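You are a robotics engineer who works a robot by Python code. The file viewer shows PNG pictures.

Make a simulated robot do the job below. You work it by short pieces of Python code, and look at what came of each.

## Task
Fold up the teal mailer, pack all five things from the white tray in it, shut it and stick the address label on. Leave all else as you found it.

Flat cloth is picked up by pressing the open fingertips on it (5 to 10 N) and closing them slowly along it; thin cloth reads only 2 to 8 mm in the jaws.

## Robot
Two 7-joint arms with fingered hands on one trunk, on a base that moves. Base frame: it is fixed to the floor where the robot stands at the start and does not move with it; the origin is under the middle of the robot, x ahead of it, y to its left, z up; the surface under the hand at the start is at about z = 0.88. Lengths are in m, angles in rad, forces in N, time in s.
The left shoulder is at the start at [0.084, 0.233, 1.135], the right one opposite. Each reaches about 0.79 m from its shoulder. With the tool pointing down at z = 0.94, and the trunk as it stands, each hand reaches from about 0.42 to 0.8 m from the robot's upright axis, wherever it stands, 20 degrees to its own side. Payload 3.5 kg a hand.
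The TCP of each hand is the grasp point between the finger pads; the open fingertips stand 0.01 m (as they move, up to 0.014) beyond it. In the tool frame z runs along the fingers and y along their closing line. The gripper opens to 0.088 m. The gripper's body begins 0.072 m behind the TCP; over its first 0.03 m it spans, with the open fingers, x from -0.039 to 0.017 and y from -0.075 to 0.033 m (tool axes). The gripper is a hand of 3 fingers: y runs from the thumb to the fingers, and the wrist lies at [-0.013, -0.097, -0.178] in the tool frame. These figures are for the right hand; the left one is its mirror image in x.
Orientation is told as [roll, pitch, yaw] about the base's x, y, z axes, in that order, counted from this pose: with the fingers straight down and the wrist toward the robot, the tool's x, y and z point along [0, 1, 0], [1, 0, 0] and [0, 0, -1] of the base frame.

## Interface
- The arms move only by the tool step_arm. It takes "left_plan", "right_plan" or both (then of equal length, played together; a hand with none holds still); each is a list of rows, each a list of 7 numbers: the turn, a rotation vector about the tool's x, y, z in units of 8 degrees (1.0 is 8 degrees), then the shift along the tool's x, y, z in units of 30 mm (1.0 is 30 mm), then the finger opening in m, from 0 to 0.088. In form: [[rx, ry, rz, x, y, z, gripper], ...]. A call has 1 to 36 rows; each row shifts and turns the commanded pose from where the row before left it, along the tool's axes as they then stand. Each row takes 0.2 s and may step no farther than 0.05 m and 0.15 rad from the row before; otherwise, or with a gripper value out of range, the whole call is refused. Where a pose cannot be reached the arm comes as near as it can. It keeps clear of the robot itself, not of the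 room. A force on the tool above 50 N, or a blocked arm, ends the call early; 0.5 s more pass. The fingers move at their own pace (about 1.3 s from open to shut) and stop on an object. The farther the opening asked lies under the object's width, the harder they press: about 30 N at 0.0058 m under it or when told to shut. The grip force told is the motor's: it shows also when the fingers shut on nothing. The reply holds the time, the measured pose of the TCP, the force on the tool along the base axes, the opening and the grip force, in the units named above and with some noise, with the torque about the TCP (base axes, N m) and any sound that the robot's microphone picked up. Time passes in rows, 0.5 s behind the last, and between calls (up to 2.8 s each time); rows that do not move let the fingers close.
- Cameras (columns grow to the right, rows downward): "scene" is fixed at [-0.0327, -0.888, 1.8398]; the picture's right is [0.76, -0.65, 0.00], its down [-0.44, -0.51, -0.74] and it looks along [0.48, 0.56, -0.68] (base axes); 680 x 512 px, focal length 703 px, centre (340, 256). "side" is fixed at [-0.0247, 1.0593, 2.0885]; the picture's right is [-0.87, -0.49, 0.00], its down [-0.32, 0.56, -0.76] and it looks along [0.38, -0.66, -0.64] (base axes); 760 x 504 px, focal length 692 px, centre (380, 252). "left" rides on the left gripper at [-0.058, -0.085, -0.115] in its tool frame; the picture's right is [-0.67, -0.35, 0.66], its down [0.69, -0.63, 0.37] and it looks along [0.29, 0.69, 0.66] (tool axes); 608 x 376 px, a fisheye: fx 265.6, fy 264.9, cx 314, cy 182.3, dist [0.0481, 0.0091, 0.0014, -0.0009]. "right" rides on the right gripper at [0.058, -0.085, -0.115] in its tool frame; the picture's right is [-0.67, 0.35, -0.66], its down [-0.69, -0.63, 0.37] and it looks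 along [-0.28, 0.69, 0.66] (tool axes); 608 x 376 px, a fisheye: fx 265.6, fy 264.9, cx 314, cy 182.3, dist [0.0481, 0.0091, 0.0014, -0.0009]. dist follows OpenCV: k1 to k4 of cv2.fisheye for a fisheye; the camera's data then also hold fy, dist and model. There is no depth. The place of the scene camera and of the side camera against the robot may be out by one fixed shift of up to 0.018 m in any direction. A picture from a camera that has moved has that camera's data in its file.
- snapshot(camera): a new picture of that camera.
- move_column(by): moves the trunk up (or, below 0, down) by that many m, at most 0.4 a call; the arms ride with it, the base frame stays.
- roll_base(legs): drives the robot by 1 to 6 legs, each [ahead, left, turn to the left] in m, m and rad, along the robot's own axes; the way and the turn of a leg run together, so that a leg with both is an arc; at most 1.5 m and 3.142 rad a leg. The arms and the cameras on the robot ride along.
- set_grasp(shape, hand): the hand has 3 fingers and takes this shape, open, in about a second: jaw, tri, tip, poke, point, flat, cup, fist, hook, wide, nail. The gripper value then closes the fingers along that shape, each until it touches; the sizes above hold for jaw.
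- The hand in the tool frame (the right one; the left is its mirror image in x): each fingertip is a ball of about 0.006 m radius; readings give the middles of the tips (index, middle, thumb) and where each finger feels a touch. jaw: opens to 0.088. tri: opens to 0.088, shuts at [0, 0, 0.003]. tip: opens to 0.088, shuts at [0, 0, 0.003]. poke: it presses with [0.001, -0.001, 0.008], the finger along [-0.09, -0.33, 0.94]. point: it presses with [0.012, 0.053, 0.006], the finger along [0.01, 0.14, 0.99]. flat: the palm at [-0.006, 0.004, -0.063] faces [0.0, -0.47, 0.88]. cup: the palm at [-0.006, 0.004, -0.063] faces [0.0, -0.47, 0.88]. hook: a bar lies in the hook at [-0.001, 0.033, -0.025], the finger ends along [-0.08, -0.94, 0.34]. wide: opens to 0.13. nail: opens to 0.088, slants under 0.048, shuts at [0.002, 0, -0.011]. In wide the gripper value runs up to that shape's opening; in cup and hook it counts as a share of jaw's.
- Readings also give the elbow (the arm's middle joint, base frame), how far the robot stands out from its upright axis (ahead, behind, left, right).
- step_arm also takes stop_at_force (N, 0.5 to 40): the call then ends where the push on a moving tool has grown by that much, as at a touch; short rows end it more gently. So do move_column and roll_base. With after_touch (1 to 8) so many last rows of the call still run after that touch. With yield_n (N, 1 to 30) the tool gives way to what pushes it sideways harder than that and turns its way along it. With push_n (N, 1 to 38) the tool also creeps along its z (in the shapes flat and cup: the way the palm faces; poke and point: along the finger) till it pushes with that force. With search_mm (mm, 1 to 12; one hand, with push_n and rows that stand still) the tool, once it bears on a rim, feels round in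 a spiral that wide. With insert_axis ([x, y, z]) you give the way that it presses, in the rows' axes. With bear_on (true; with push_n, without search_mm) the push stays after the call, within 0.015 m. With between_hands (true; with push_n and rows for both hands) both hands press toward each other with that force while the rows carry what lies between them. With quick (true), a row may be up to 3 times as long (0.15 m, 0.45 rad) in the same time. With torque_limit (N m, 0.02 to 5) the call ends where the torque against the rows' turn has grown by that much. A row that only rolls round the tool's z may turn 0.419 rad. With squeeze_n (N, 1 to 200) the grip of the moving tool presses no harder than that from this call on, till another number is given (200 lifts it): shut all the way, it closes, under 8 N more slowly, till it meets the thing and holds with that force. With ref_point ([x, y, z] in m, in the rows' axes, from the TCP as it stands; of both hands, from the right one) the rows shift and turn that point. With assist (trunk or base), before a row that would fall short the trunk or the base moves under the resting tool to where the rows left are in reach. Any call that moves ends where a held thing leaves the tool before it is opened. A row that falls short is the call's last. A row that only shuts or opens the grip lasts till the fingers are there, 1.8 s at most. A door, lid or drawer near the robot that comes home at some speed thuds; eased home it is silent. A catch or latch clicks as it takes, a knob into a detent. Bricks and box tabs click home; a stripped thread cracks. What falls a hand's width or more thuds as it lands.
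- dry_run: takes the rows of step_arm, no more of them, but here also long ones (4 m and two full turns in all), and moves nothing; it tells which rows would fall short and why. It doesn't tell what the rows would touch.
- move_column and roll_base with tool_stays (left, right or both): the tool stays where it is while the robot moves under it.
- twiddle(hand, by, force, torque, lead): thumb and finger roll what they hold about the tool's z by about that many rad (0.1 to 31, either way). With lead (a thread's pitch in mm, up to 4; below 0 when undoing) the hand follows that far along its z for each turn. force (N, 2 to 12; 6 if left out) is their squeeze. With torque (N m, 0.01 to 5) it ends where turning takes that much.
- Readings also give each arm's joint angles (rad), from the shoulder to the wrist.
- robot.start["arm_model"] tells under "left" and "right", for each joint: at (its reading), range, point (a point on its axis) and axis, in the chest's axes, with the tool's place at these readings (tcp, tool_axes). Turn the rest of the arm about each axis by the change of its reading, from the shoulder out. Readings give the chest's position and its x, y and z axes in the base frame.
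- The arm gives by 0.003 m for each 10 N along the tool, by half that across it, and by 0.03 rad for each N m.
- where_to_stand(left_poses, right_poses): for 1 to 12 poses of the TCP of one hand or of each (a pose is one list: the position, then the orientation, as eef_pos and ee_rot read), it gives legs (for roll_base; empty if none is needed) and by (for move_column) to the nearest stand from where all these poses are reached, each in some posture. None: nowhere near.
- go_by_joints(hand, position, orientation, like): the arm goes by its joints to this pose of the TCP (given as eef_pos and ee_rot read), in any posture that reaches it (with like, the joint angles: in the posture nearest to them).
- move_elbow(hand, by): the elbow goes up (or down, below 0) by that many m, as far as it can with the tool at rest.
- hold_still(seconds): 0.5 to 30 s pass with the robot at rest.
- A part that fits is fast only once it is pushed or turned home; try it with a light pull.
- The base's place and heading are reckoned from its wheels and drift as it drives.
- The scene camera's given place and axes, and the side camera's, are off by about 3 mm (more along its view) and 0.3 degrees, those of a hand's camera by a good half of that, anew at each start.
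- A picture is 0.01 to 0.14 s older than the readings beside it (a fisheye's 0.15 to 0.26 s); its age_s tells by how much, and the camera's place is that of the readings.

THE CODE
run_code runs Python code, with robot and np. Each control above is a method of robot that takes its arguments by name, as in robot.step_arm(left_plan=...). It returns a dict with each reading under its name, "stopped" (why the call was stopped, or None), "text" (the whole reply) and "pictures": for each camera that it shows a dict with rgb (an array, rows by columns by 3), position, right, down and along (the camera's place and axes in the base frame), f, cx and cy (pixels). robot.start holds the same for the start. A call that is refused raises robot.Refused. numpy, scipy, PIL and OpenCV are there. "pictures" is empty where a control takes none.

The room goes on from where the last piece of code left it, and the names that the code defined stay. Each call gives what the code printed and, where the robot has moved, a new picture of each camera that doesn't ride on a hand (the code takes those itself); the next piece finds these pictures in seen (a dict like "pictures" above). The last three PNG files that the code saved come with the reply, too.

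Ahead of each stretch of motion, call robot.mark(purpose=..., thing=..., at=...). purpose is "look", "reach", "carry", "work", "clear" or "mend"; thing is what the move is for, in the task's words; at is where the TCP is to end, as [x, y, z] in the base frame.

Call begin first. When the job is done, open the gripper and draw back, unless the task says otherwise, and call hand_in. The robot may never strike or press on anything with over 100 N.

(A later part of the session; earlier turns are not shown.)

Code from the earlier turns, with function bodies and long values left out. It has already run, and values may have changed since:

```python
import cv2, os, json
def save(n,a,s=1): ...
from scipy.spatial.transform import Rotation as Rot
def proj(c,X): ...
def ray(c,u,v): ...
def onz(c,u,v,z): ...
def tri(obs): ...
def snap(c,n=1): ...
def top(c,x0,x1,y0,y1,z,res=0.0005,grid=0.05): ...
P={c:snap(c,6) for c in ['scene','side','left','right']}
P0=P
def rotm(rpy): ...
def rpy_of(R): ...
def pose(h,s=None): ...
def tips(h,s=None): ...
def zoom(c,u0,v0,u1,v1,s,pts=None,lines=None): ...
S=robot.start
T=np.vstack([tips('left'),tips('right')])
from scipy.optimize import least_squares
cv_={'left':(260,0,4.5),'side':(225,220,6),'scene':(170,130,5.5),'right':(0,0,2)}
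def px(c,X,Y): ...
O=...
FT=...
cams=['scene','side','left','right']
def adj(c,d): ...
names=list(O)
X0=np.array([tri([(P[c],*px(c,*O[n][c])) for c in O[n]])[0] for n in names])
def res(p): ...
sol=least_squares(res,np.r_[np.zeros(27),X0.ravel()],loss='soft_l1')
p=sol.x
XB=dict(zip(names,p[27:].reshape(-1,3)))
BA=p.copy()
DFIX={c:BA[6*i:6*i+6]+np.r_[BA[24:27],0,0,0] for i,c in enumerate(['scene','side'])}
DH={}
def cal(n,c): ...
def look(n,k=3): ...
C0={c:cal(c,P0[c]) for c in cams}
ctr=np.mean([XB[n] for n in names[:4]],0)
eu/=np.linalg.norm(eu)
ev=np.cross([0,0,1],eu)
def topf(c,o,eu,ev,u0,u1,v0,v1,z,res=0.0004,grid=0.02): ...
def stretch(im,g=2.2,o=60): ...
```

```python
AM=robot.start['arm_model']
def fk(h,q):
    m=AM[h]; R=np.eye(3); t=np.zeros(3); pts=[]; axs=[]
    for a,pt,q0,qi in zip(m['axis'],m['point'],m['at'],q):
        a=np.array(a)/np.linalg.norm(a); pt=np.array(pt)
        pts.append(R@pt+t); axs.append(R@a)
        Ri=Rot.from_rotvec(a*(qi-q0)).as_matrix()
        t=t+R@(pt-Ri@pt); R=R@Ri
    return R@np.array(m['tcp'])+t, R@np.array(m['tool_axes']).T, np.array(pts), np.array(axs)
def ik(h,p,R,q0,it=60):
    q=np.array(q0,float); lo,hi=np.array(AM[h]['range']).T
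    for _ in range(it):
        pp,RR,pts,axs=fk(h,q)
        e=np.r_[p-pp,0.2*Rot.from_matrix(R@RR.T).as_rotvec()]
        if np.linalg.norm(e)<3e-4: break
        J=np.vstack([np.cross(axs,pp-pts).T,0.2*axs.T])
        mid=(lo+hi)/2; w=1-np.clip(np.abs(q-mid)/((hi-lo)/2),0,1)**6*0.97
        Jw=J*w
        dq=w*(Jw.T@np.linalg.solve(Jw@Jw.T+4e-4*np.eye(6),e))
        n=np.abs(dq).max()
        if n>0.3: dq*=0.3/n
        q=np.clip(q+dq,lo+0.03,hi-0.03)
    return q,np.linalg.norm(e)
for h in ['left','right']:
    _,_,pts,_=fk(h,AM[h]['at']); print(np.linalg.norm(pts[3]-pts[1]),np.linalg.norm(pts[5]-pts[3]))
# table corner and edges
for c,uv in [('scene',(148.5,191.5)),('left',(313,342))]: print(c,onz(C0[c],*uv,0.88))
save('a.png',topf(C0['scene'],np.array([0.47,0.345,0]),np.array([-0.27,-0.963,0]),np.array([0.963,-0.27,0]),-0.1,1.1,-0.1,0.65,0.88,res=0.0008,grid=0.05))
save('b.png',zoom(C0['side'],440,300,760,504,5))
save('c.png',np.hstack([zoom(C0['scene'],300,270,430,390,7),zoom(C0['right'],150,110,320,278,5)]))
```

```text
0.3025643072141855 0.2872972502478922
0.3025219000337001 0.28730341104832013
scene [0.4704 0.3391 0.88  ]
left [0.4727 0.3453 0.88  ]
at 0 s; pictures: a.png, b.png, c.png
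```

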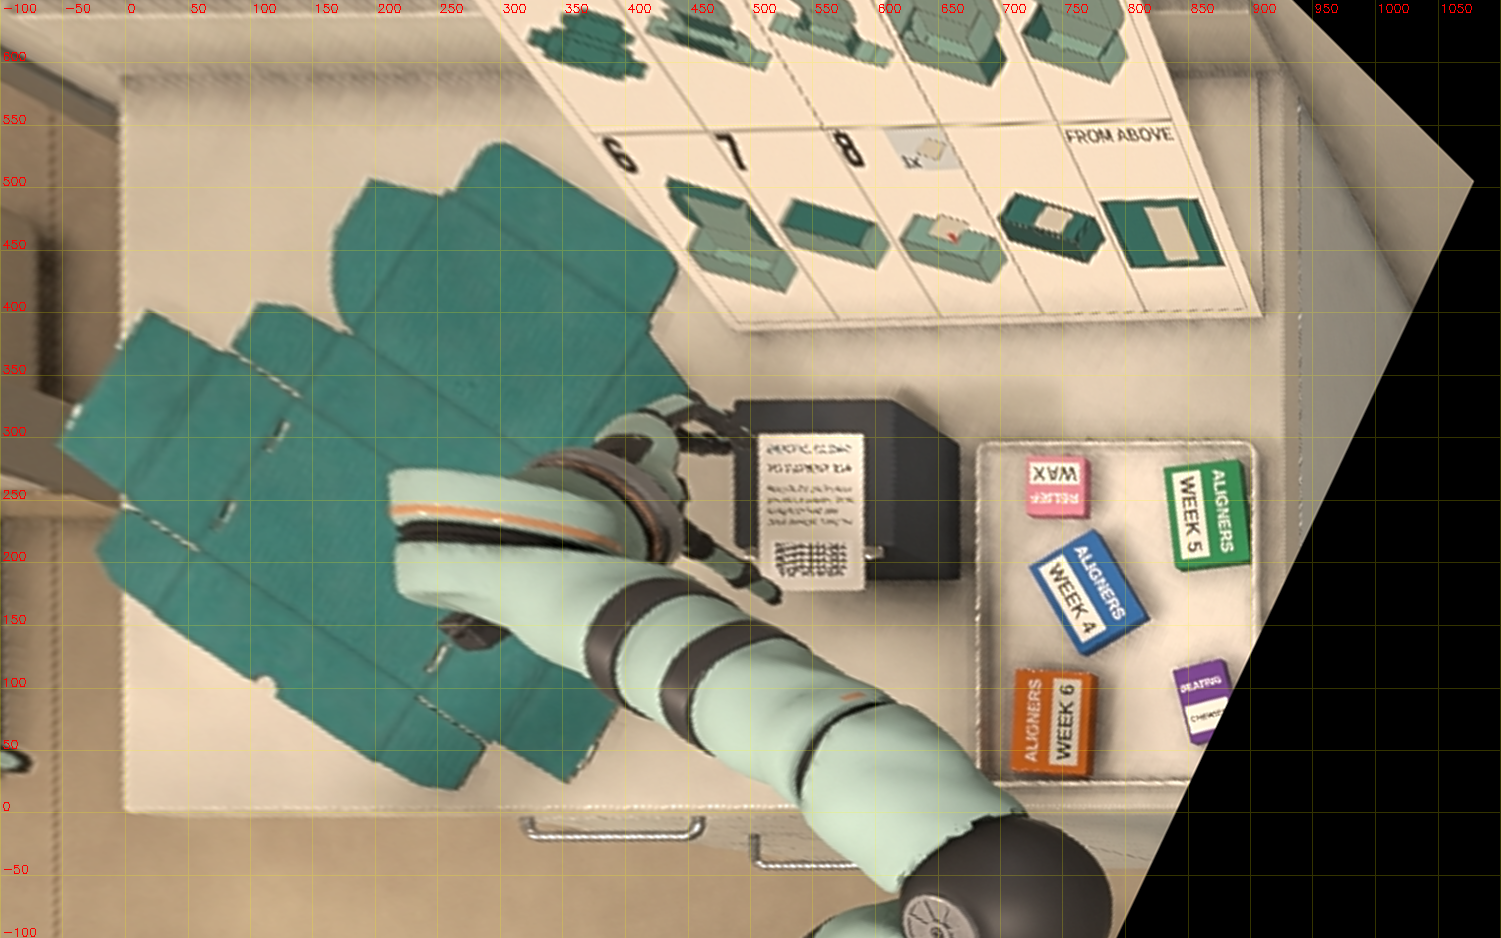

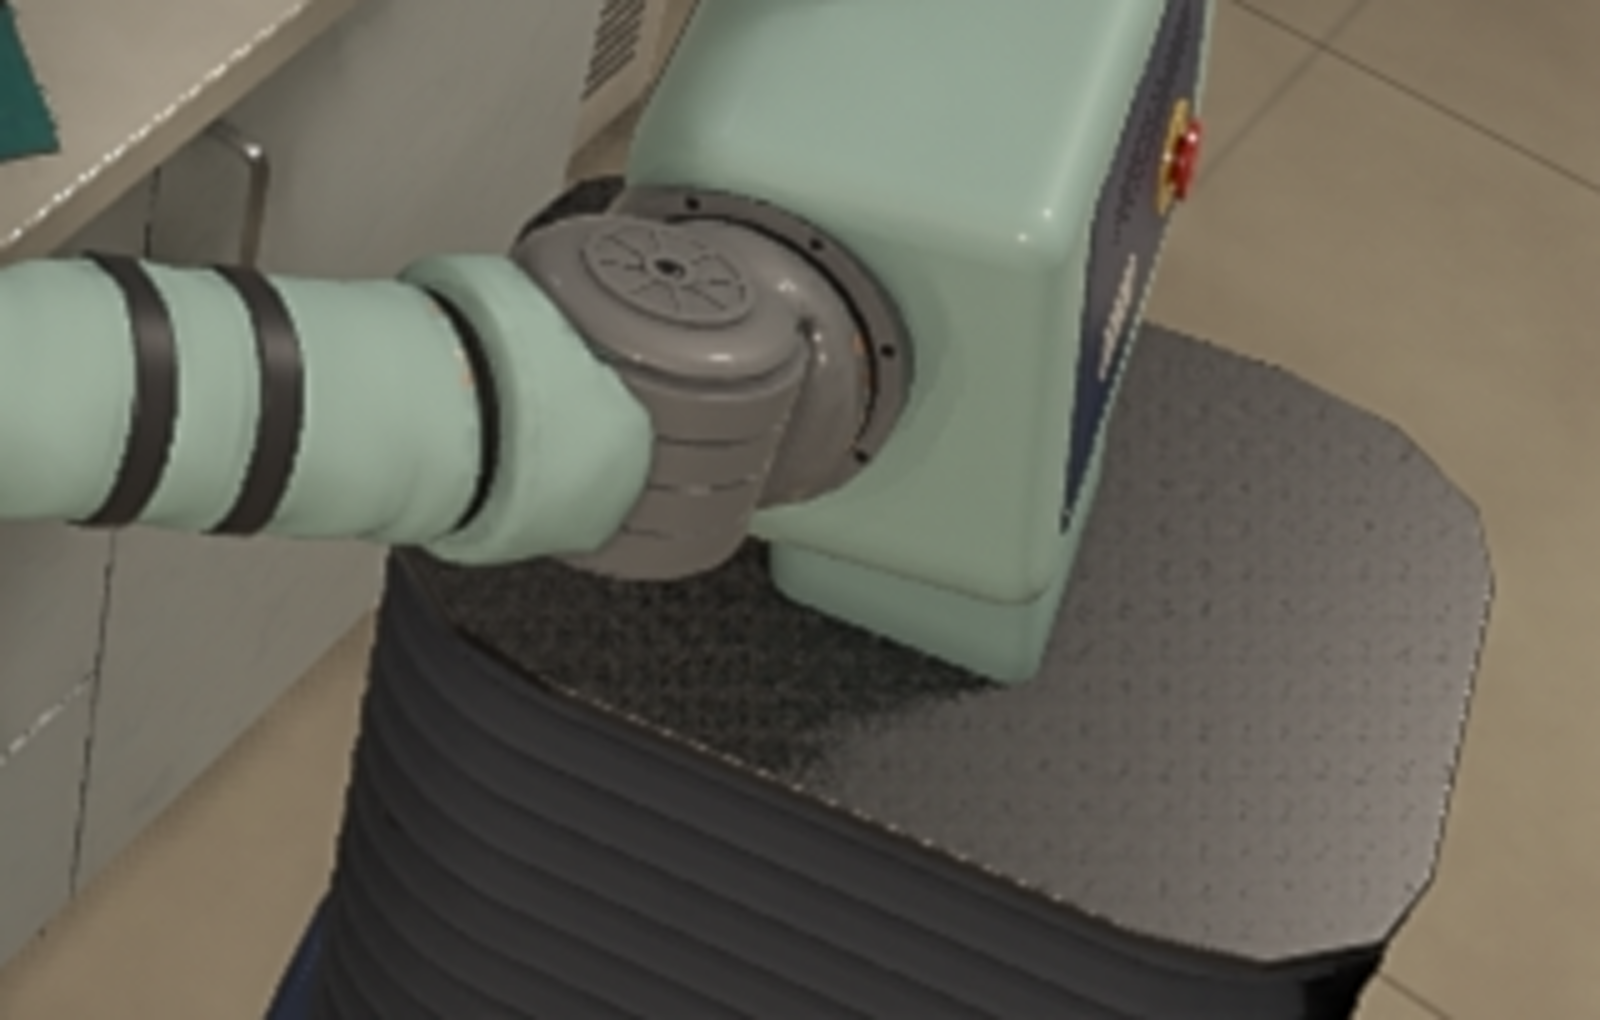

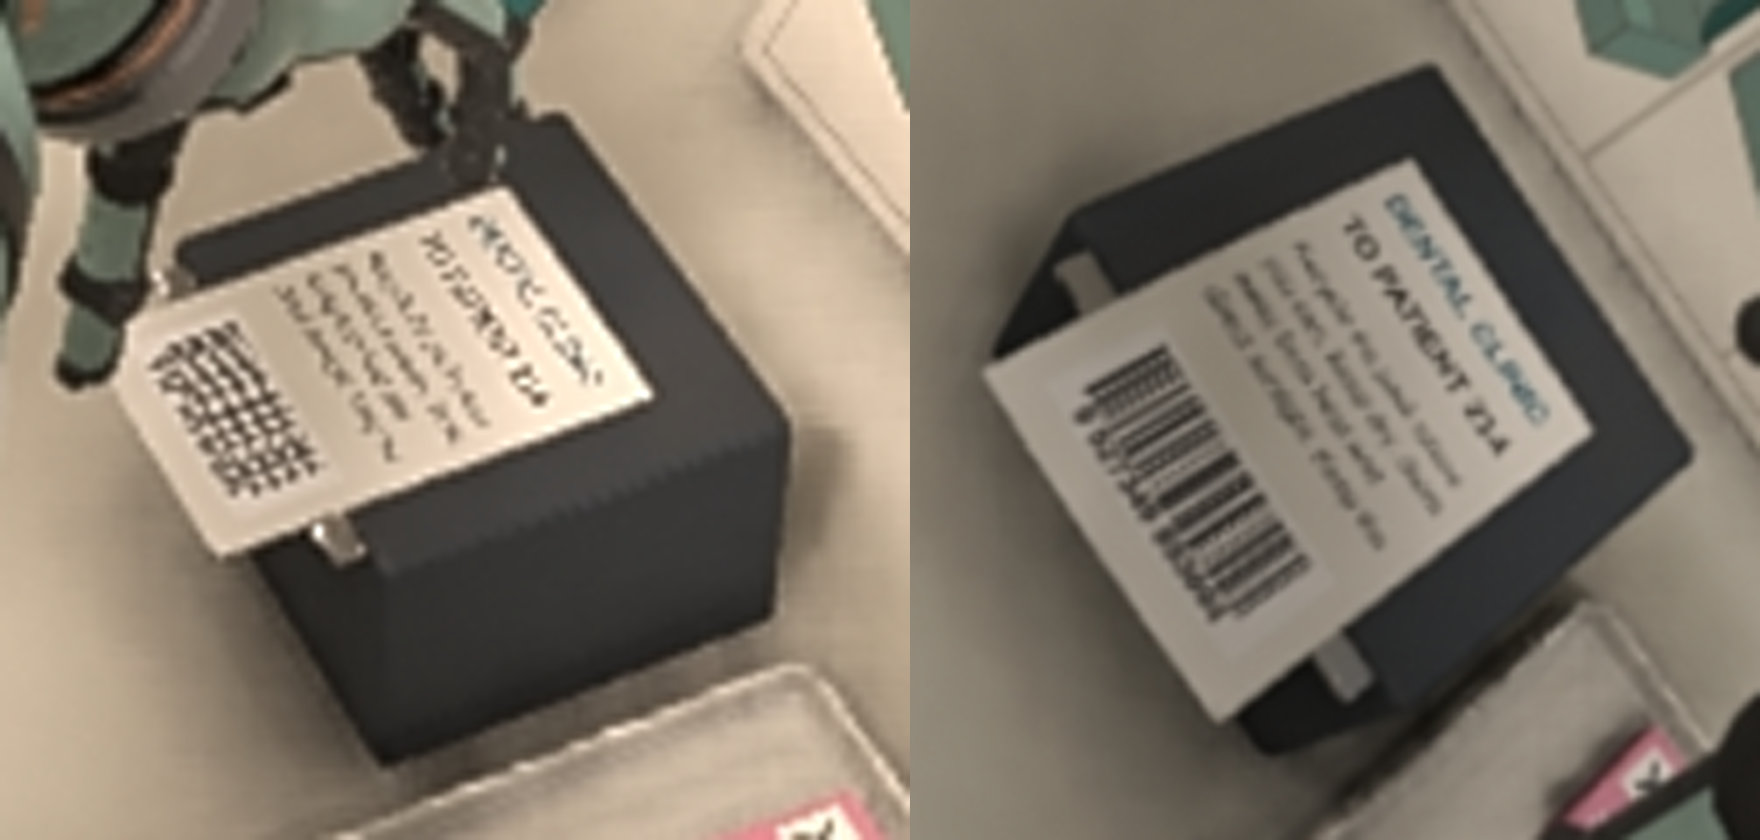

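```python
from scipy.spatial.transform import Slerp
D=np.radians
TH=D(-15.6); TC=np.array([0.472,0.344,0.]); ta=np.array([np.sin(TH),-np.cos(TH),0]); tb=np.array([np.cos(TH),np.sin(TH),0]); EZ=np.array([0,0,1.])
def tab(a,b,z=0.88): return TC+a*ta+b*tb+z*EZ
def totab(X): return np.array([(X-TC)@ta,(X-TC)@tb,X[2]])
class Fr:
    def __init__(s,o,hd): s.o=np.array(o,float); s.hd=hd; s.v=np.array([np.cos(hd),np.sin(hd),0]); s.u=np.array([np.sin(hd),-np.cos(hd),0])
    def p(s,u,v,w): return s.o+(u*s.u+v*s.v+w*EZ)/1000.
    def inv(s,X): d=np.array(X)-s.o; return np.stack([d@s.u,d@s.v,d@EZ],-1)*1000
    def R(s,yaw=0,tilt=0,roll=0): return rotm([D(roll),-D(tilt),s.hd+D(yaw)])
B0=Fr([ctr[0],ctr[1],0.88],np.arctan2(ev[1],ev[0]))
B1=Fr(tab(0.16,0.115),TH)
def chest_at(x,y,hd,dz=0):
    Rz=Rot.from_euler('z',hd).as_matrix(); A=np.array(robot.start['chest axes']).T
    return np.array([x,y,0])+Rz@np.array([0.0231,0.0014,1.1216+dz]),Rz@A
def reach(h,p,R,ch,q0=None):
    cp,cR=ch; q,e=ik(h,cR.T@(p-cp),cR.T@R,AM[h]['at'] if q0 is None else q0,150)
    _,_,pts,axs=fk(h,q)
    return q,e,np.linalg.norm(pts[5]-pts[1]),np.degrees(np.arccos(abs(1)*np.clip(axs[4]@axs[6]*np.sign(1),-1,1))),cp+cR@pts[3]
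for rb in [-0.36,-0.40]:
  st=tab(0.16,rb); print('stand',st)
  for dz in [0,0.08]:
    ch=chest_at(st[0],st[1],TH,dz)
    for n,h,p_,R_ in [('dragL','left',B0.p(-50,0,10),B0.R(-45)),('dragR','right',B0.p(140,0,10),B0.R(55)),('holdL','left',B1.p(-50,0,10),B1.R(-45)),
      ('front','right',B1.p(55,-120,5),B1.R(30,25)),('front2','right',B1.p(55,-30,55),B1.R(30,10)),('flap','right',B1.p(125,185,12),B1.R(45,20)),('sideR','right',B1.p(225,0,12),B1.R(90,20)),('sideR2','right',B1.p(100,0,40),B1.R(90,0)),
      ('sideL','left',B1.p(-225,0,12),B1.R(-90,20)),('earB','right',B1.p(160,90,30),B1.R(90,40))]:
        q,e,d,bend,el=reach(h,p_,R_,ch); print(rb,dz,n,'err %.4f d %.3f bend %.0f'%(e,d,bend),q.round(2),el.round(2))
```

```text
stand [0.0822 0.2867 0.88  ]
-0.36 0 dragL err 0.0002 d 0.529 bend 72 [ 1.3   0.45 -0.73  1.11  1.85 -1.49 -0.24] [0.51 0.46 1.03]
-0.36 0 dragR err 0.0000 d 0.334 bend 65 [ 1.21  1.14 -1.11  2.13  1.24 -1.33  1.38] [ 0.24 -0.23  1.09]
-0.36 0 holdL err 0.0001 d 0.359 bend 71 [ 1.09  0.8  -0.89  2.03  1.35 -1.46  0.96] [0.49 0.58 1.01]
-0.36 0 front err 0.0384 d 0.245 bend 75 [-0.24 -0.37 -0.41  2.48  0.51 -1.57 -0.1 ] [0.03 0.18 0.85]
-0.36 0 front2 err 0.0001 d 0.283 bend 71 [ 1.32  1.   -1.14  2.34  1.11 -1.46  1.61] [ 0.28 -0.2   1.09]
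-0.36 0 flap err 0.0001 d 0.492 bend 28 [ 1.24  0.91 -1.08  1.37  1.69 -0.56 -0.06] [ 0.29 -0.19  1.06]
-0.36 0 sideR err 0.0002 d 0.445 bend 61 [ 0.9   1.27 -0.83  1.63  2.73 -1.26 -1.04] [ 0.17 -0.25  1.07]
-0.36 0 sideR2 err 0.0000 d 0.410 bend 61 [ 1.29  1.03 -1.03  1.8   2.17 -1.26 -0.29] [ 0.27 -0.21  1.09]
-0.36 0 sideL err 0.0002 d 0.446 bend 74 [ 0.68  1.04 -0.39  1.62  2.5  -1.54 -0.74] [0.42 0.69 0.99]
-0.36 0 earB err 0.0002 d 0.531 bend 78 [ 0.93  0.74 -0.44  1.09  2.72 -1.63 -0.95] [ 0.26 -0.17  0.98]
-0.36 0.08 dragL err 0.0002 d 0.545 bend 64 [ 1.22  0.39 -0.8   0.99  1.79 -1.31 -0.44] [0.49 0.45 1.08]
-0.36 0.08 dragR err 0.0001 d 0.357 bend 58 [ 1.08  1.06 -1.19  2.04  0.99 -1.2   1.37] [ 0.23 -0.22  1.12]
-0.36 0.08 holdL err 0.0001 d 0.381 bend 61 [ 0.99  0.76 -1.    1.93  1.13 -1.26  0.87] [0.47 0.58 1.06]
-0.36 0.08 front err 0.0002 d 0.259 bend 65 [ 0.58  0.86 -1.23  2.43  0.04 -1.34  1.58] [ 0.15 -0.18  1.  ]
-0.36 0.08 front2 err 0.0000 d 0.304 bend 66 [ 1.15  0.94 -1.24  2.26  0.81 -1.35  1.59] [ 0.27 -0.19  1.12]
-0.36 0.08 flap err 0.0002 d 0.514 bend 17 [ 1.22  0.83 -1.26  1.22  1.86 -0.35 -0.37] [ 0.3  -0.17  1.12]
-0.36 0.08 sideR err 0.0001 d 0.470 bend 60 [ 0.8   1.14 -0.85  1.5   2.65 -1.23 -1.18] [ 0.17 -0.23  1.1 ]
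-0.36 0.08 sideR2 err 0.0001 d 0.423 bend 54 [ 1.18  0.97 -1.12  1.74  2.04 -1.11 -0.43] [ 0.27 -0.2   1.13]
-0.36 0.08 sideL err 0.0001 d 0.470 bend 70 [ 0.64  0.98 -0.52  1.5   2.45 -1.44 -0.97] [0.41 0.68 1.05]
-0.36 0.08 earB err 0.0003 d 0.558 bend 82 [ 0.9   0.62 -0.43  0.86  2.69 -1.71 -1.12] [ 0.27 -0.14  1.03]
stand [0.0437 0.2975 0.88  ]
-0.4 0 dragL err 0.0001 d 0.567 bend 72 [ 1.41  0.33 -0.69  0.75  1.87 -1.5  -0.45] [0.47 0.43 1.05]
-0.4 0 dragR err 0.0000 d 0.373 bend 62 [ 1.23  1.08 -1.09  1.97  1.28 -1.28  1.25] [ 0.21 -0.2   1.08]
-0.4 0 holdL err 0.0000 d 0.397 bend 69 [ 1.12  0.76 -0.86  1.86  1.38 -1.42  0.82] [0.46 0.57 1.01]
-0.4 0 front err 0.0023 d 0.245 bend 75 [ 0.21  0.27 -0.49  2.48  0.54 -1.55  0.66] [ 0.06 -0.02  0.82]
-0.4 0 front2 err 0.0001 d 0.321 bend 66 [ 1.31  0.98 -1.1   2.19  1.12 -1.37  1.46] [ 0.24 -0.18  1.08]
-0.4 0 flap err 0.0002 d 0.531 bend 33 [ 1.26  0.77 -0.98  1.1   1.85 -0.67 -0.29] [ 0.28 -0.14  1.05]
-0.4 0 sideR err 0.0003 d 0.482 bend 68 [ 0.96  1.14 -0.78  1.43  2.7  -1.41 -0.98] [ 0.16 -0.22  1.05]
-0.4 0 sideR2 err 0.0001 d 0.449 bend 65 [ 1.31  0.95 -1.01  1.61  2.23 -1.34 -0.37] [ 0.25 -0.18  1.08]
-0.4 0 sideL err 0.0003 d 0.482 bend 78 [ 0.81  0.96 -0.42  1.43  2.5  -1.63 -0.75] [0.41 0.66 0.99]
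-0.4 0 earB err 0.0001 d 0.568 bend 86 [ 1.1   0.63 -0.41  0.74  2.72 -1.81 -0.97] [ 0.27 -0.13  1.  ]
-0.4 0.08 dragL err 0.0002 d 0.581 bend 65 [ 1.36  0.24 -0.72  0.54  1.85 -1.34 -0.7 ] [0.45 0.4  1.11]
-0.4 0.08 dragR err 0.0001 d 0.394 bend 56 [ 1.11  1.   -1.17  1.88  1.05 -1.14  1.24] [ 0.21 -0.2   1.12]
-0.4 0.08 holdL err 0.0002 d 0.416 bend 59 [ 1.03  0.72 -0.97  1.77  1.19 -1.21  0.74] [0.44 0.58 1.06]
-0.4 0.08 front err 0.0000 d 0.283 bend 62 [ 0.75  0.9  -1.28  2.34  0.1  -1.27  1.67] [ 0.15 -0.18  1.03]
-0.4 0.08 front2 err 0.0000 d 0.339 bend 61 [ 1.15  0.91 -1.19  2.11  0.85 -1.25  1.45] [ 0.23 -0.18  1.12]
-0.4 0.08 flap err 0.0001 d 0.552 bend 27 [ 1.19  0.66 -1.03  0.92  2.01 -0.55 -0.61] [ 0.28 -0.12  1.09]
-0.4 0.08 sideR err 0.0001 d 0.504 bend 67 [ 0.87  1.01 -0.8   1.29  2.64 -1.38 -1.14] [ 0.17 -0.21  1.09]
-0.4 0.08 sideR2 err 0.0002 d 0.462 bend 58 [ 1.21  0.89 -1.09  1.54  2.12 -1.2  -0.52] [ 0.25 -0.17  1.13]
-0.4 0.08 sideL err 0.0002 d 0.504 bend 74 [ 0.76  0.88 -0.52  1.29  2.46 -1.55 -0.97] [0.4  0.65 1.05]
-0.4 0.08 earB err 0.0020 d 0.590 bend 93 [ 1.22  0.46 -0.37  0.19  2.7  -1.99 -1.25] [ 0.31 -0.08  1.09]
at 0 s; pictures: none, as the robot has not moved
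```

```python
def upd(r):
    global S
    if 'left_eef_pos' in r: S=r
    return r
def drive_to(a,b,hd=None,**kw):
    hd=TH if hd is None else hd
    x,y,h=S['robot x, y, heading']; t=tab(a,b); d=np.array([t[0]-x,t[1]-y]); th=hd-h
    c,s=np.cos(-h-th/2),np.sin(-h-th/2); l=np.array([c*d[0]-s*d[1],s*d[0]+c*d[1]])/np.sinc(th/2/np.pi)
    return upd(robot.roll_base(legs=[[float(l[0]),float(l[1]),float(th)]],**kw))
robot.mark(purpose='reach',thing='teal mailer',at=[0.54,0.29,1.09])
r=drive_to(0.16,-0.38); print(r['text'])
```

```text
time_s: 2.5
left_eef_pos: [0.5405, 0.2945, 1.091]
left_ee_rot: [0.001, 0.003, -0.277]
left_ft_force: [-0.5, 0.2, 0.3]
left_torque: [-0.03, 0.02, -0.01]
left_grip_width: 0.0877
left_gripper_force: 0.1
left_shape: jaw
left_fingertips: [[-0.0049, 0.0485, 0.002], [0.0091, 0.0505, 0.0022], [0.0, -0.0506, 0.0009]]
left_joint angles: [1.765, 1.175, -1.014, 2.192, 2.004, -2.004, 2.063]
left_elbow: [0.4723, 0.6128, 1.215]
right_eef_pos: [0.3991, -0.1488, 1.0697]
right_ee_rot: [0.002, 0.002, -0.278]
right_ft_force: [0.1, -0.3, -0.3]
right_torque: [-0.02, -0.04, -0.01]
right_grip_width: 0.0876
right_gripper_force: 0.0
right_shape: jaw
right_fingertips: [[0.0051, 0.0493, 0.002], [-0.0091, 0.0495, 0.0029], [0.0, -0.0502, 0.0006]]
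right_joint angles: [1.365, 1.892, -0.888, 2.231, 1.913, -1.358, 1.225]
right_elbow: [0.0318, -0.2394, 1.224]
trunk travel left (down, up): [-0.2, 0.255]
robot x, y, heading: [0.0613, 0.2956, -0.282]
stands out: [0.525, 0.232, 0.487, 0.594]
chest position: [0.0858, 0.2866, 1.1208]
chest axes: [[0.9468, -0.2708, -0.1739], [0.275, 0.9614, -0.0003], [0.1673, -0.0476, 0.9848]]
at 3 s; pictures: scene, side
```

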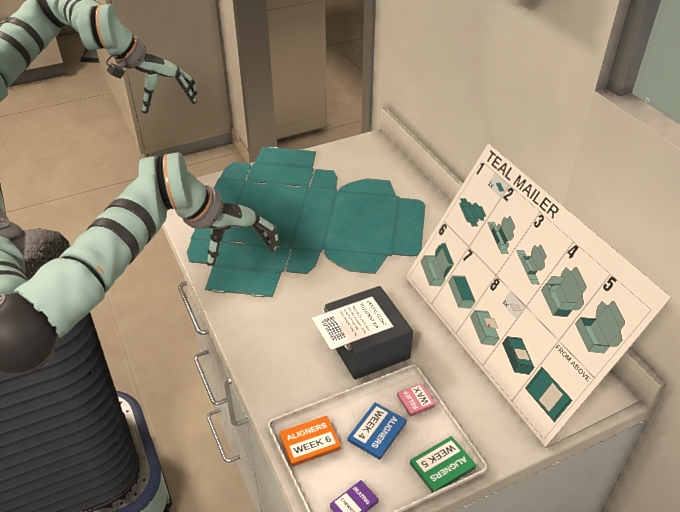

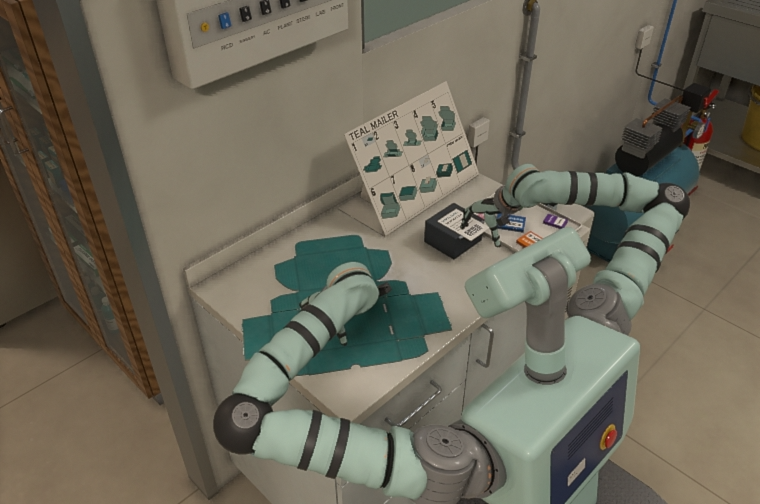

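```python
def rot_about(pt,ax,ang):
    R=Rot.from_rotvec(np.array(ax,float)*D(ang)).as_matrix(); M=np.eye(4); M[:3,:3]=R; M[:3,3]=np.array(pt)-R@np.array(pt); return M
HW=1.5
def panels(A):
    g=lambda k:A.get(k,0); out={}
    def add(n,M,poly): 
        Q=np.array([[a,b,HW,1.] for a,b in poly]); out[n]=(Q@M.T)[:,:3]
    I=np.eye(4)
    add('floor',I,[(-108,-71.5),(108,-71.5),(108,71.5),(-108,71.5)])
    Mf=rot_about((0,-71.5,HW),(-1,0,0),g('F')); add('F',Mf,[(-106,-71.5),(106,-71.5),(106,-136),(10,-136),(7,-128),(0,-125),(-7,-128),(-10,-136),(-106,-136)])
    Mb=rot_about((0,71.5,HW),(1,0,0),g('B')); add('B',Mb,[(-106,71.5),(106,71.5),(106,137.5),(-106,137.5)])
    Ml=Mb@rot_about((0,137.5,HW),(1,0,0),g('L')); add('L',Ml,[(-97.5,137.5),(97.5,137.5),(97.5,276.5),(-97.5,276.5)])
    Mt=Ml@rot_about((0,276.5,HW),(1,0,0),g('T')); add('T',Mt,[(-93,276.5),(93,276.5),(92,320),(87,330),(77,335),(-77,335),(-87,330),(-92,320)])
    for s,n in [(1,'r'),(-1,'l')]:
        ax=(0,-s,0)
        add('ef'+n,Mf@rot_about((s*106,0,HW),ax,g('ef'+n)),[(s*106,-75),(s*170,-75),(s*173,-79),(s*173,-118),(s*149,-131),(s*106,-134)])
        add('eb'+n,Mb@rot_about((s*106,0,HW),ax,g('eb'+n)),[(s*106,75),(s*170,75),(s*173,79),(s*173,119),(s*149,132),(s*106,135)])
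        add('fl'+n,Ml@rot_about((s*97.5,0,HW),ax,g('fl'+n)),[(s*97.5,139),(s*110,143),(s*125,154),(s*140,173),(s*153,198),(s*153,250),(s*97.5,270)])
        Mo=rot_about((s*108,0,HW),ax,g('o'+n)); add('o'+n,Mo,[(s*108,-73),(s*174,-73),(s*174,73),(s*108,73)])
        Ms=Mo@rot_about((s*174,0,HW),ax,A.get('s'+n,g('i'+n)/2)); add('s'+n,Ms,[(s*174,-69),(s*181,-69),(s*181,69),(s*174,69)])
        Mi=Ms@rot_about((s*181,0,HW),ax,g('i'+n)-A.get('s'+n,g('i'+n)/2)); add('i'+n,Mi,[(s*181,-69),(s*243.5,-65.5),(s*243.5,65.5),(s*181,69)])
        for t in (1,-1): add('slot%s%d'%(n,t),I,[(s*99.5,t*23),(s*104.5,t*23),(s*104.5,t*52),(s*99.5,t*52)])
    return out
def wlines(B,A,only=None):
    return [[B.p(*q) for q in list(Q)+[Q[0]]] for n,Q in panels(A).items() if only is None or n in only]
def full(c,s,**k): return zoom(c,0,0,c['rgb'].shape[1],c['rgb'].shape[0],s,**k)
C={c:look(c,4) for c in cams}; C1=C
save('a.png',full(C['left'],2.5,lines=wlines(B0,{})))
save('b.png',full(C['right'],2.5,lines=wlines(B0,{})))
T=np.vstack([tips('left'),tips('right')])
save('c.png',zoom(C['scene'],100,30,440,310,4.5,T,wlines(B0,{})))
```

```text
at 3 s; pictures: a.png, b.png, c.png
```

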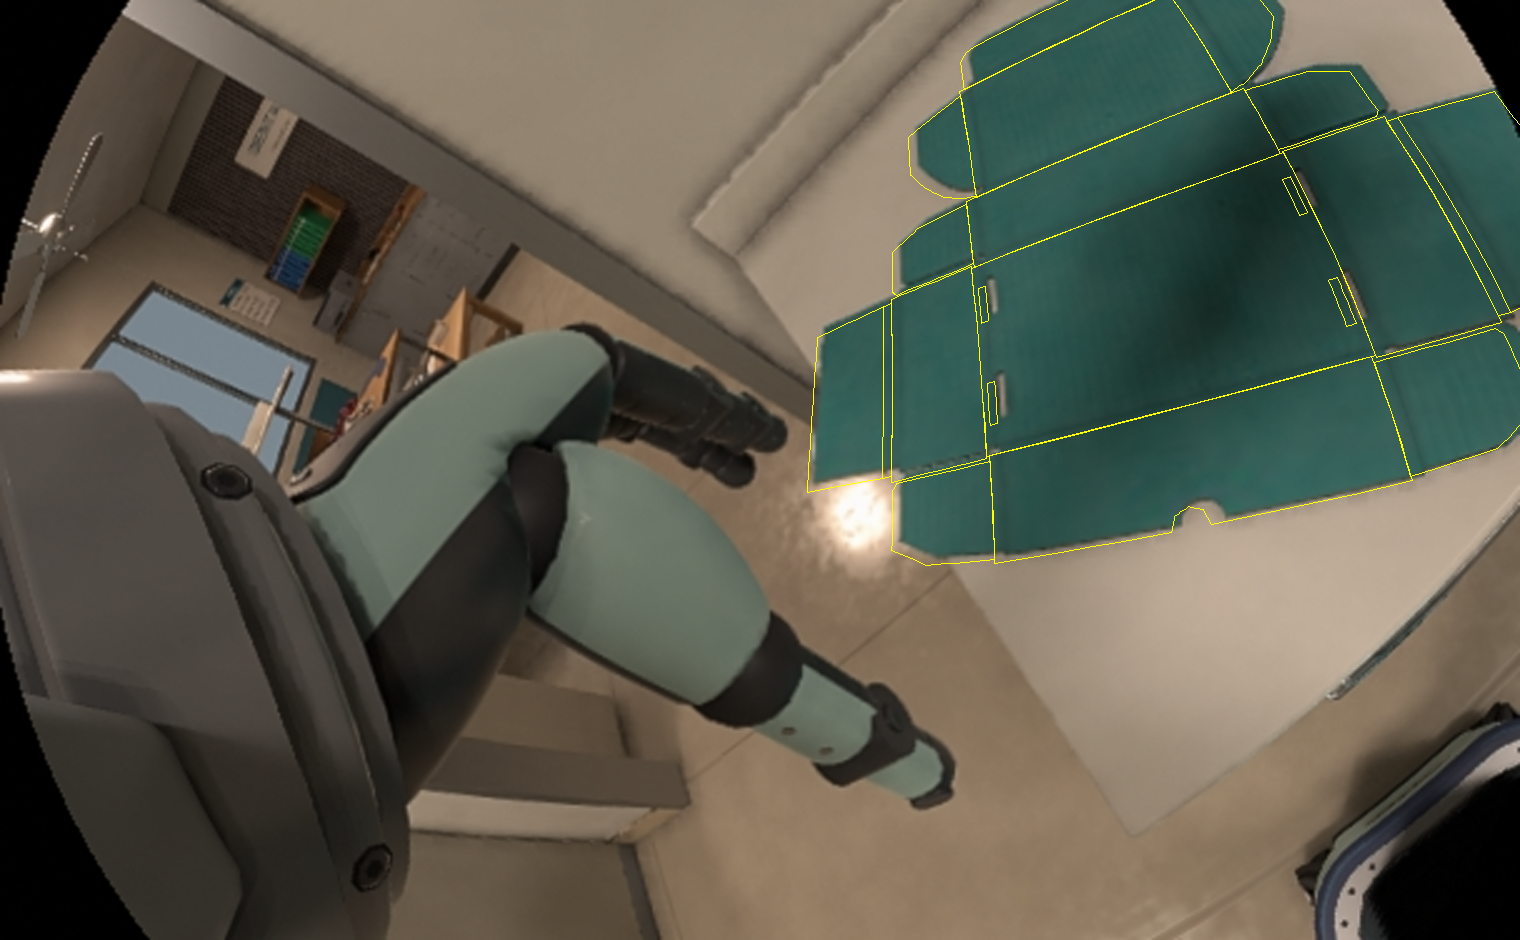

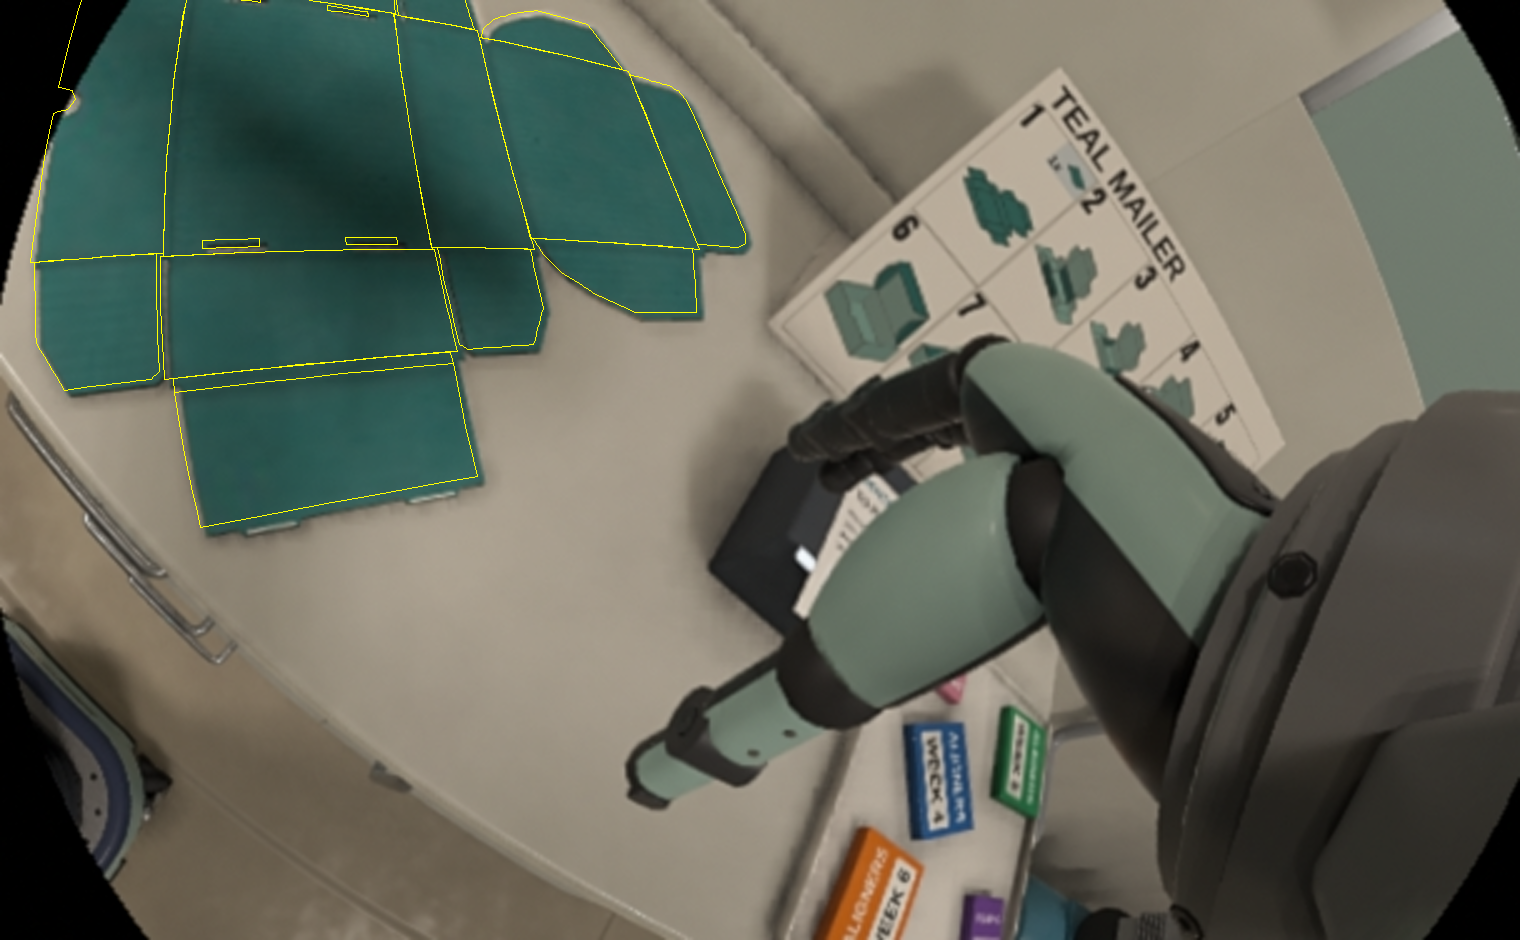

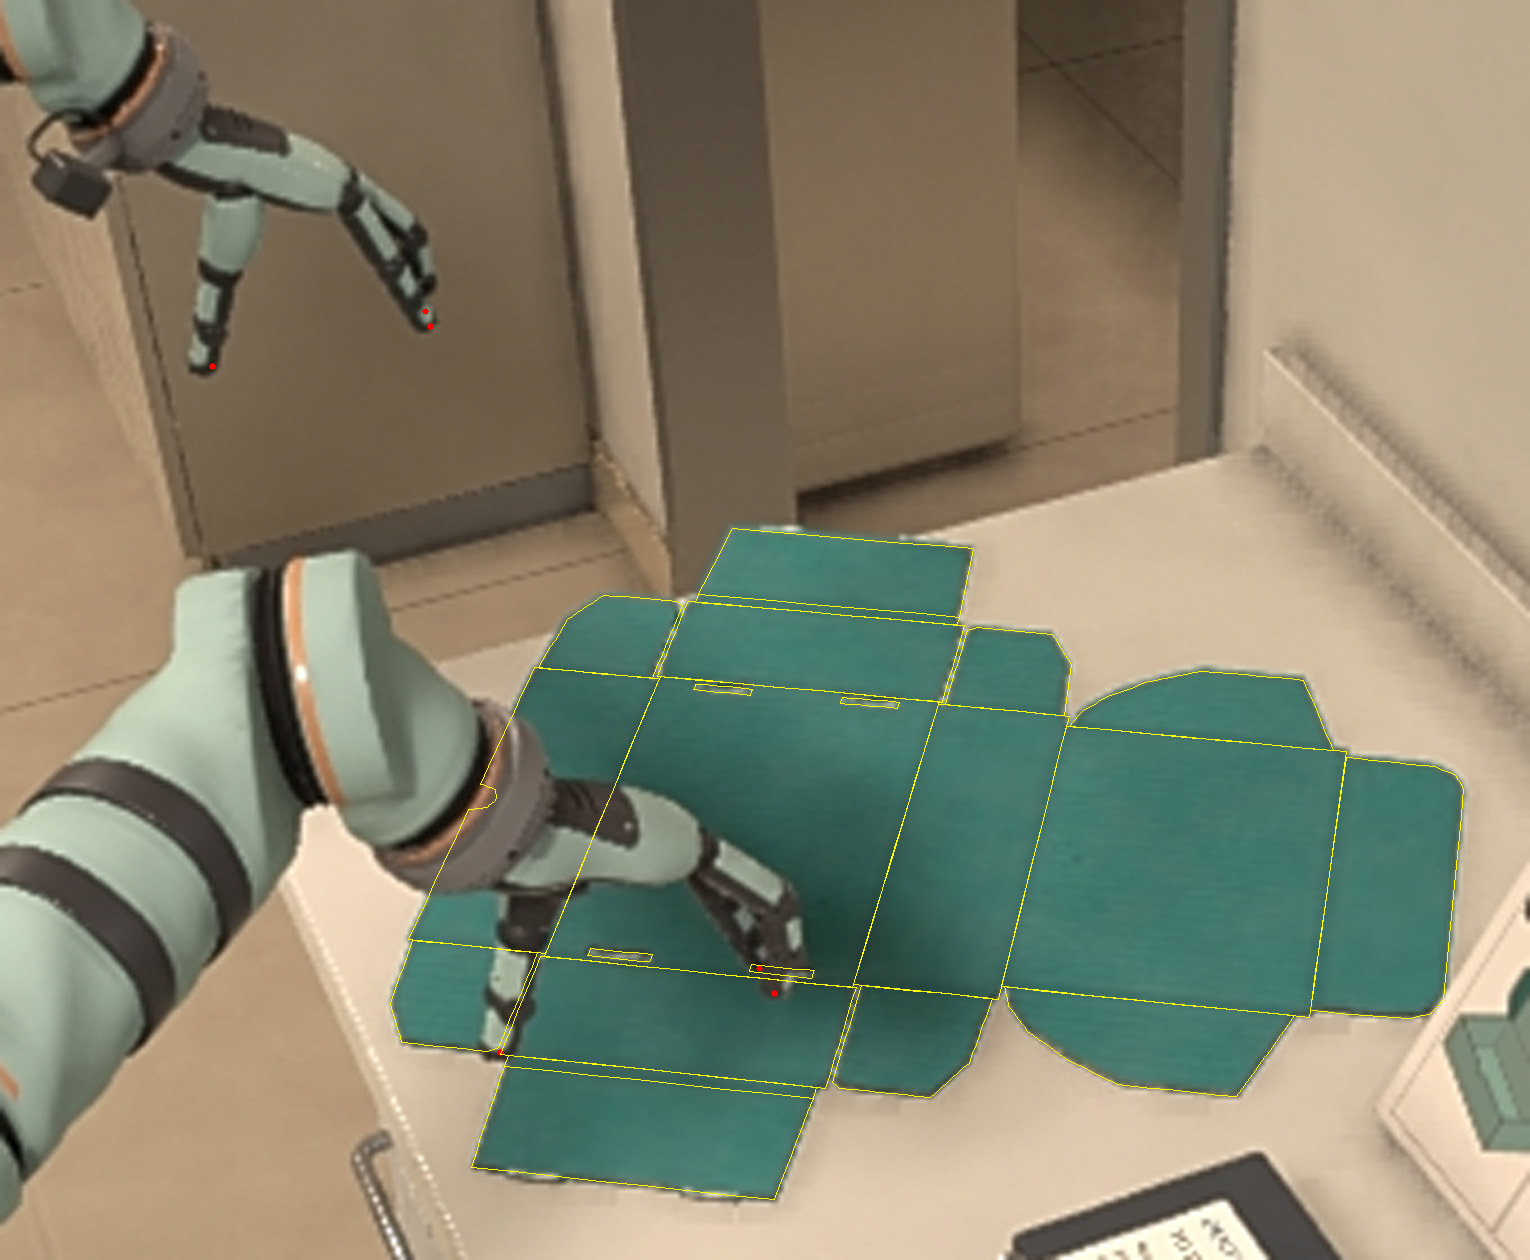

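```python
from scipy.ndimage import map_coordinates
half=[(12,-136),(104,-136),None,(108,-134),(147,-131),None,(173,-115),(173,-82),None,(184,-69),(241,-65.5),None,(243.5,-62),(243.5,-55),None,(243.5,-20),(243.5,20),None,(241,65.5),(184,69),None,(173,82),(173,116),None,(147,132),(125,134),None,(127,156.5),(140,173),(152,196),None,(153,201),(153,247),None,(150,251),(101,269),None,(93,282),(92,318),None,(75,335),(0,335)]
OL=[]
for a,b in zip(half[:-1],half[1:]):
    if a is None or b is None: continue
    a=np.array(a,float);b=np.array(b,float); L=np.linalg.norm(b-a); t=(b-a)/L; n=np.array([t[1],-t[0]])
    for s in np.linspace(0,1,max(2,int(L/6))):
        q=a+s*(b-a); OL+= [np.r_[q,n],np.r_[-q[0],q[1],-n[0],n[1]]]
OL=np.array(OL)
def edge_obs(c,X,Xo,rng=5):
    im=c['rgb'].astype(float); g=im[...,1]-im[...,0]; sm=im[...,1]+im[...,0]+1
    uv=proj(c,X); n=proj(c,Xo)-uv; n/=np.linalg.norm(n,axis=1)[:,None]+1e-12
    ts=np.arange(-rng,rng+.01,0.25); out=[]
    for i,(q,m) in enumerate(zip(uv,n)):
        if not(rng+2<q[0]<im.shape[1]-rng-2 and rng+2<q[1]<im.shape[0]-rng-2): continue
        Q=q+ts[:,None]*m; G=map_coordinates(g,[Q[:,1],Q[:,0]],order=1); Sm=map_coordinates(sm,[Q[:,1],Q[:,0]],order=1); r=G/Sm
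        if r[0]>0.2 and r[-1]<-0.015 and Sm[-1]>120:
            lv=(G[0]+G[-1])/2; k=np.where((G[:-1]>lv)&(G[1:]<=lv))[0]
            if len(k)==1:
                k=k[0]; t=ts[k]+0.25*(G[k]-lv)/(G[k]-G[k+1]); out.append((i,*(q+t*m),*m))
    return np.array(out).reshape(-1,5)
def olpts(B,c,z0=0,t=2.5,off=0):
    X=B.o+(OL[:,:1]*B.u+OL[:,1:2]*B.v)/1000; N=OL[:,2:3]*B.u+OL[:,3:4]*B.v
    near=((np.array(c['position'])-X)*N).sum(1)>0
    X=X+np.where(near,z0,z0+t)[:,None]*EZ/1000+N*off/1000
    return X,X+N*0.001
def cadj(c,d):
    Rc=np.array([c[k] for k in ['right','down','along']]).T
    return adj(c,np.r_[Rc@d[:3],Rc@d[3:]])
views=[('scene',C0['scene'],0),('side',C0['side'],0),('scene',C1['scene'],0),('side',C1['side'],0),('left',C0['left'],0),('right',C0['right'],0),('left',C1['left'],1),('right',C1['right'],1)]
def model(x,n,c,k):
    B=Fr(B0.o+[x[0]+k*x[3],x[1]+k*x[4],0],B0.hd+x[2]+k*x[5]); i=cams.index(n)
    cc=cadj(c,x[9+6*i:15+6*i]); return B,cc,olpts(B,cc,x[6]*1000,2.5+x[7]*1000,x[8]*1000)
x=np.zeros(33)
for it,rng in enumerate([6,4,3]):
    obs=[]
    for n,c,k in views:
        B,cc,(X,Xo)=model(x,n,c,k); obs.append(edge_obs(cc,X,Xo,rng))
    def f(x):
        r=[]
        for (n,c,k),o in zip(views,obs):
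            B,cc,(X,Xo)=model(x,n,c,k); r+=list(((proj(cc,X[o[:,0].astype(int)])-o[:,1:3])*o[:,3:5]).sum(1)/0.6)
        r+=list(x[9:]/np.tile([.0015]*3+[.003]*3,4)); r+=[x[7]/0.001,x[6]/0.001,x[8]/0.001]
        return np.array(r)
    sol=least_squares(f,x,loss='soft_l1'); x=sol.x
print([len(o) for o in obs],np.sqrt(np.mean(sol.fun**2))); print(x[:9]); print(x[9:].reshape(4,6))
```

```text
[162, 153, 176, 182, 173, 82, 135, 136] 0.4265957237708063
[ 0.0013 -0.0009  0.0029 -0.0032 -0.0063 -0.0119  0.0036 -0.0015 -0.001 ]
[[-0.0007  0.0001  0.0026  0.001   0.0013 -0.0004]
 [ 0.      0.0009 -0.003   0.0018 -0.0004 -0.0021]
 [ 0.0015 -0.0024  0.0016 -0.0001 -0.0034 -0.0007]
 [ 0.0002  0.0024  0.0004  0.0023  0.001   0.0085]]
at 3 s; pictures: none, as the robot has not moved
```

```python
XF=x.copy()
Bw=Fr(B0.o+[x[0],x[1],0],B0.hd+x[2]); B=Fr(Bw.o+[x[3],x[4],0],Bw.hd+x[5])
Rd=Rot.from_euler('z',x[5]).as_matrix(); td=B.o-Rd@Bw.o
FIXW={n:cadj(C0[n],XF[9+6*i:15+6*i]) for i,n in enumerate(cams[:2])}
def cal(n,c):
    if n in FIXW:
        q=dict(c); w=FIXW[n]; q['position']=Rd@w['position']+td
        for k in ['right','down','along']: q[k]=Rd@w[k]
        return q
    i=cams.index(n); return cadj(cadj(c,DH[n]),XF[9+6*i:15+6*i])
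TC0=np.array([0.472,0.344,0.]); TH0=D(-15.6)
def setdrift():
    global TH,TC,ta,tb
    TH=TH0+np.arctan2(Rd[1,0],Rd[0,0]); TC=Rd@TC0+td; ta=np.array([np.sin(TH),-np.cos(TH),0]); tb=np.array([np.cos(TH),np.sin(TH),0])
setdrift()
G={'left':0.088,'right':0.088}
def dense(h,keys,step=0.035,astep=0.13,start=None,gstep=0.016):
    p,R=start if start is not None else pose(h); g=G[h]; K=[(p,R,g)]; cost=[0]
    for k in keys:
        p2=K[-1][0] if k[0] is None else np.array(k[0],float); R2=K[-1][1] if k[1] is None else k[1]; g2=K[-1][2] if len(k)<3 or k[2] is None else k[2]; st=k[3] if len(k)>3 else step
        c=max(np.linalg.norm(p2-K[-1][0])/st,Rot.from_matrix(R2@K[-1][1].T).magnitude()/astep,abs(g2-K[-1][2])/gstep,1e-4)
        K.append((p2,R2,g2)); cost.append(cost[-1]+c)
    return K,np.array(cost)
def sample(K,cost,n,ease=True):
    w=np.ones(n)
    if ease and n>=5: w[0]=w[-1]=0.5
    s=np.clip(np.cumsum(w)/w.sum()*cost[-1],0,cost[-1])
    Rs=Slerp(cost,Rot.from_matrix([k[1] for k in K]))(s).as_matrix()
    Ps=np.stack([np.interp(s,cost,[k[0][i] for k in K]) for i in range(3)],-1); Gs=np.interp(s,cost,[k[2] for k in K])
    return list(zip(Ps,Rs,Gs))
def torows(p,R,poses):
    rows=[]
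    for p2,R2,g in poses:
        rows.append([float(v) for v in np.r_[Rot.from_matrix(R.T@R2).as_rotvec()/D(8),R.T@(p2-p)/0.03,g]]); p,R=p2,R2
    return rows
def plan(left=None,right=None,step=0.035,astep=0.13,still=0,nmin=1):
    d={h:dense(h,k,step,astep) for h,k in [('left',left),('right',right)] if k is not None}
    c=max(v[1][-1] for v in d.values()); n=max(int(np.ceil(c-1e-6)),nmin); n+= (n>=4)
    out={}
    for h,(K,cost) in d.items():
        ps=sample(K,cost,n); ps+= [ps[-1]]*still; out[h+'_plan']=torows(K[0][0],K[0][1],ps)
    return out
def report(r,hs=('left','right')):
    if r.get('stopped'): print('STOPPED:',r['stopped'])
    for h in hs:
        p,R=pose(h,r); e=np.degrees(rpy_of(R)); F=np.array(r[h+'_ft_force'])
        print(h,'tcp',B.inv(p).round(1),'yaw %.1f tilt %.1f roll %.1f'%(e[2]-np.degrees(B.hd),-e[1],e[0]),'F',np.array([F@B.u,F@B.v,F[2]]).round(1),'g',r[h+'_grip_width'],r[h+'_gripper_force'],'tips',B.inv(tips(h,r)).round(1).tolist())
    for l in r['text'].split('\n'):
        k=l.split(':')[0]
        if k not in robot.start and l.strip(): print('  |',l)
def go(left=None,right=None,step=0.035,astep=0.13,still=0,nmin=1,quiet=False,**kw):
    pl=plan(left,right,step,astep,still,nmin); n=len(next(iter(pl.values())))
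    for i in range(0,n,36):
        r=upd(robot.step_arm(**{k:v[i:i+36] for k,v in pl.items()},**kw))
        for k,v in pl.items(): G[k[:-5]]=v[i:i+36][-1][6]
        if r['stopped']: break
    if not quiet: report(r,[k[:-5] for k in pl])
    return r
def dry(left=None,right=None,step=0.035,astep=0.13):
    pl=plan(left,right,step,astep); r=robot.dry_run(**{k:v[:36] for k,v in pl.items()}); print(len(next(iter(pl.values()))),'rows:',r['text'])
def mark(pu,th,at): robot.mark(purpose=pu,thing=th,at=[round(float(v),4) for v in at])
print(totab(B.o),np.degrees(B.hd-TH))
dry(left=[(B.p(-55,0,50),B.R(-20),0.0)],right=[(B.p(140,0,50),B.R(50),0.04)])
```

```text
[0.1889 0.2113 0.88  ] -33.66273645177304
9 rows: every row is in reach
left fingertips at the last pose, as now bent (base frame): [[0.674, 0.087, 0.929], [0.688, 0.091, 0.928], [0.645, 0.182, 0.93]]
right fingertips at the last pose, as now bent (base frame): [[0.562, 0.014, 0.929], [0.563, 0.0, 0.928], [0.463, 0.009, 0.93]]
at 3 s; pictures: scene, side
```

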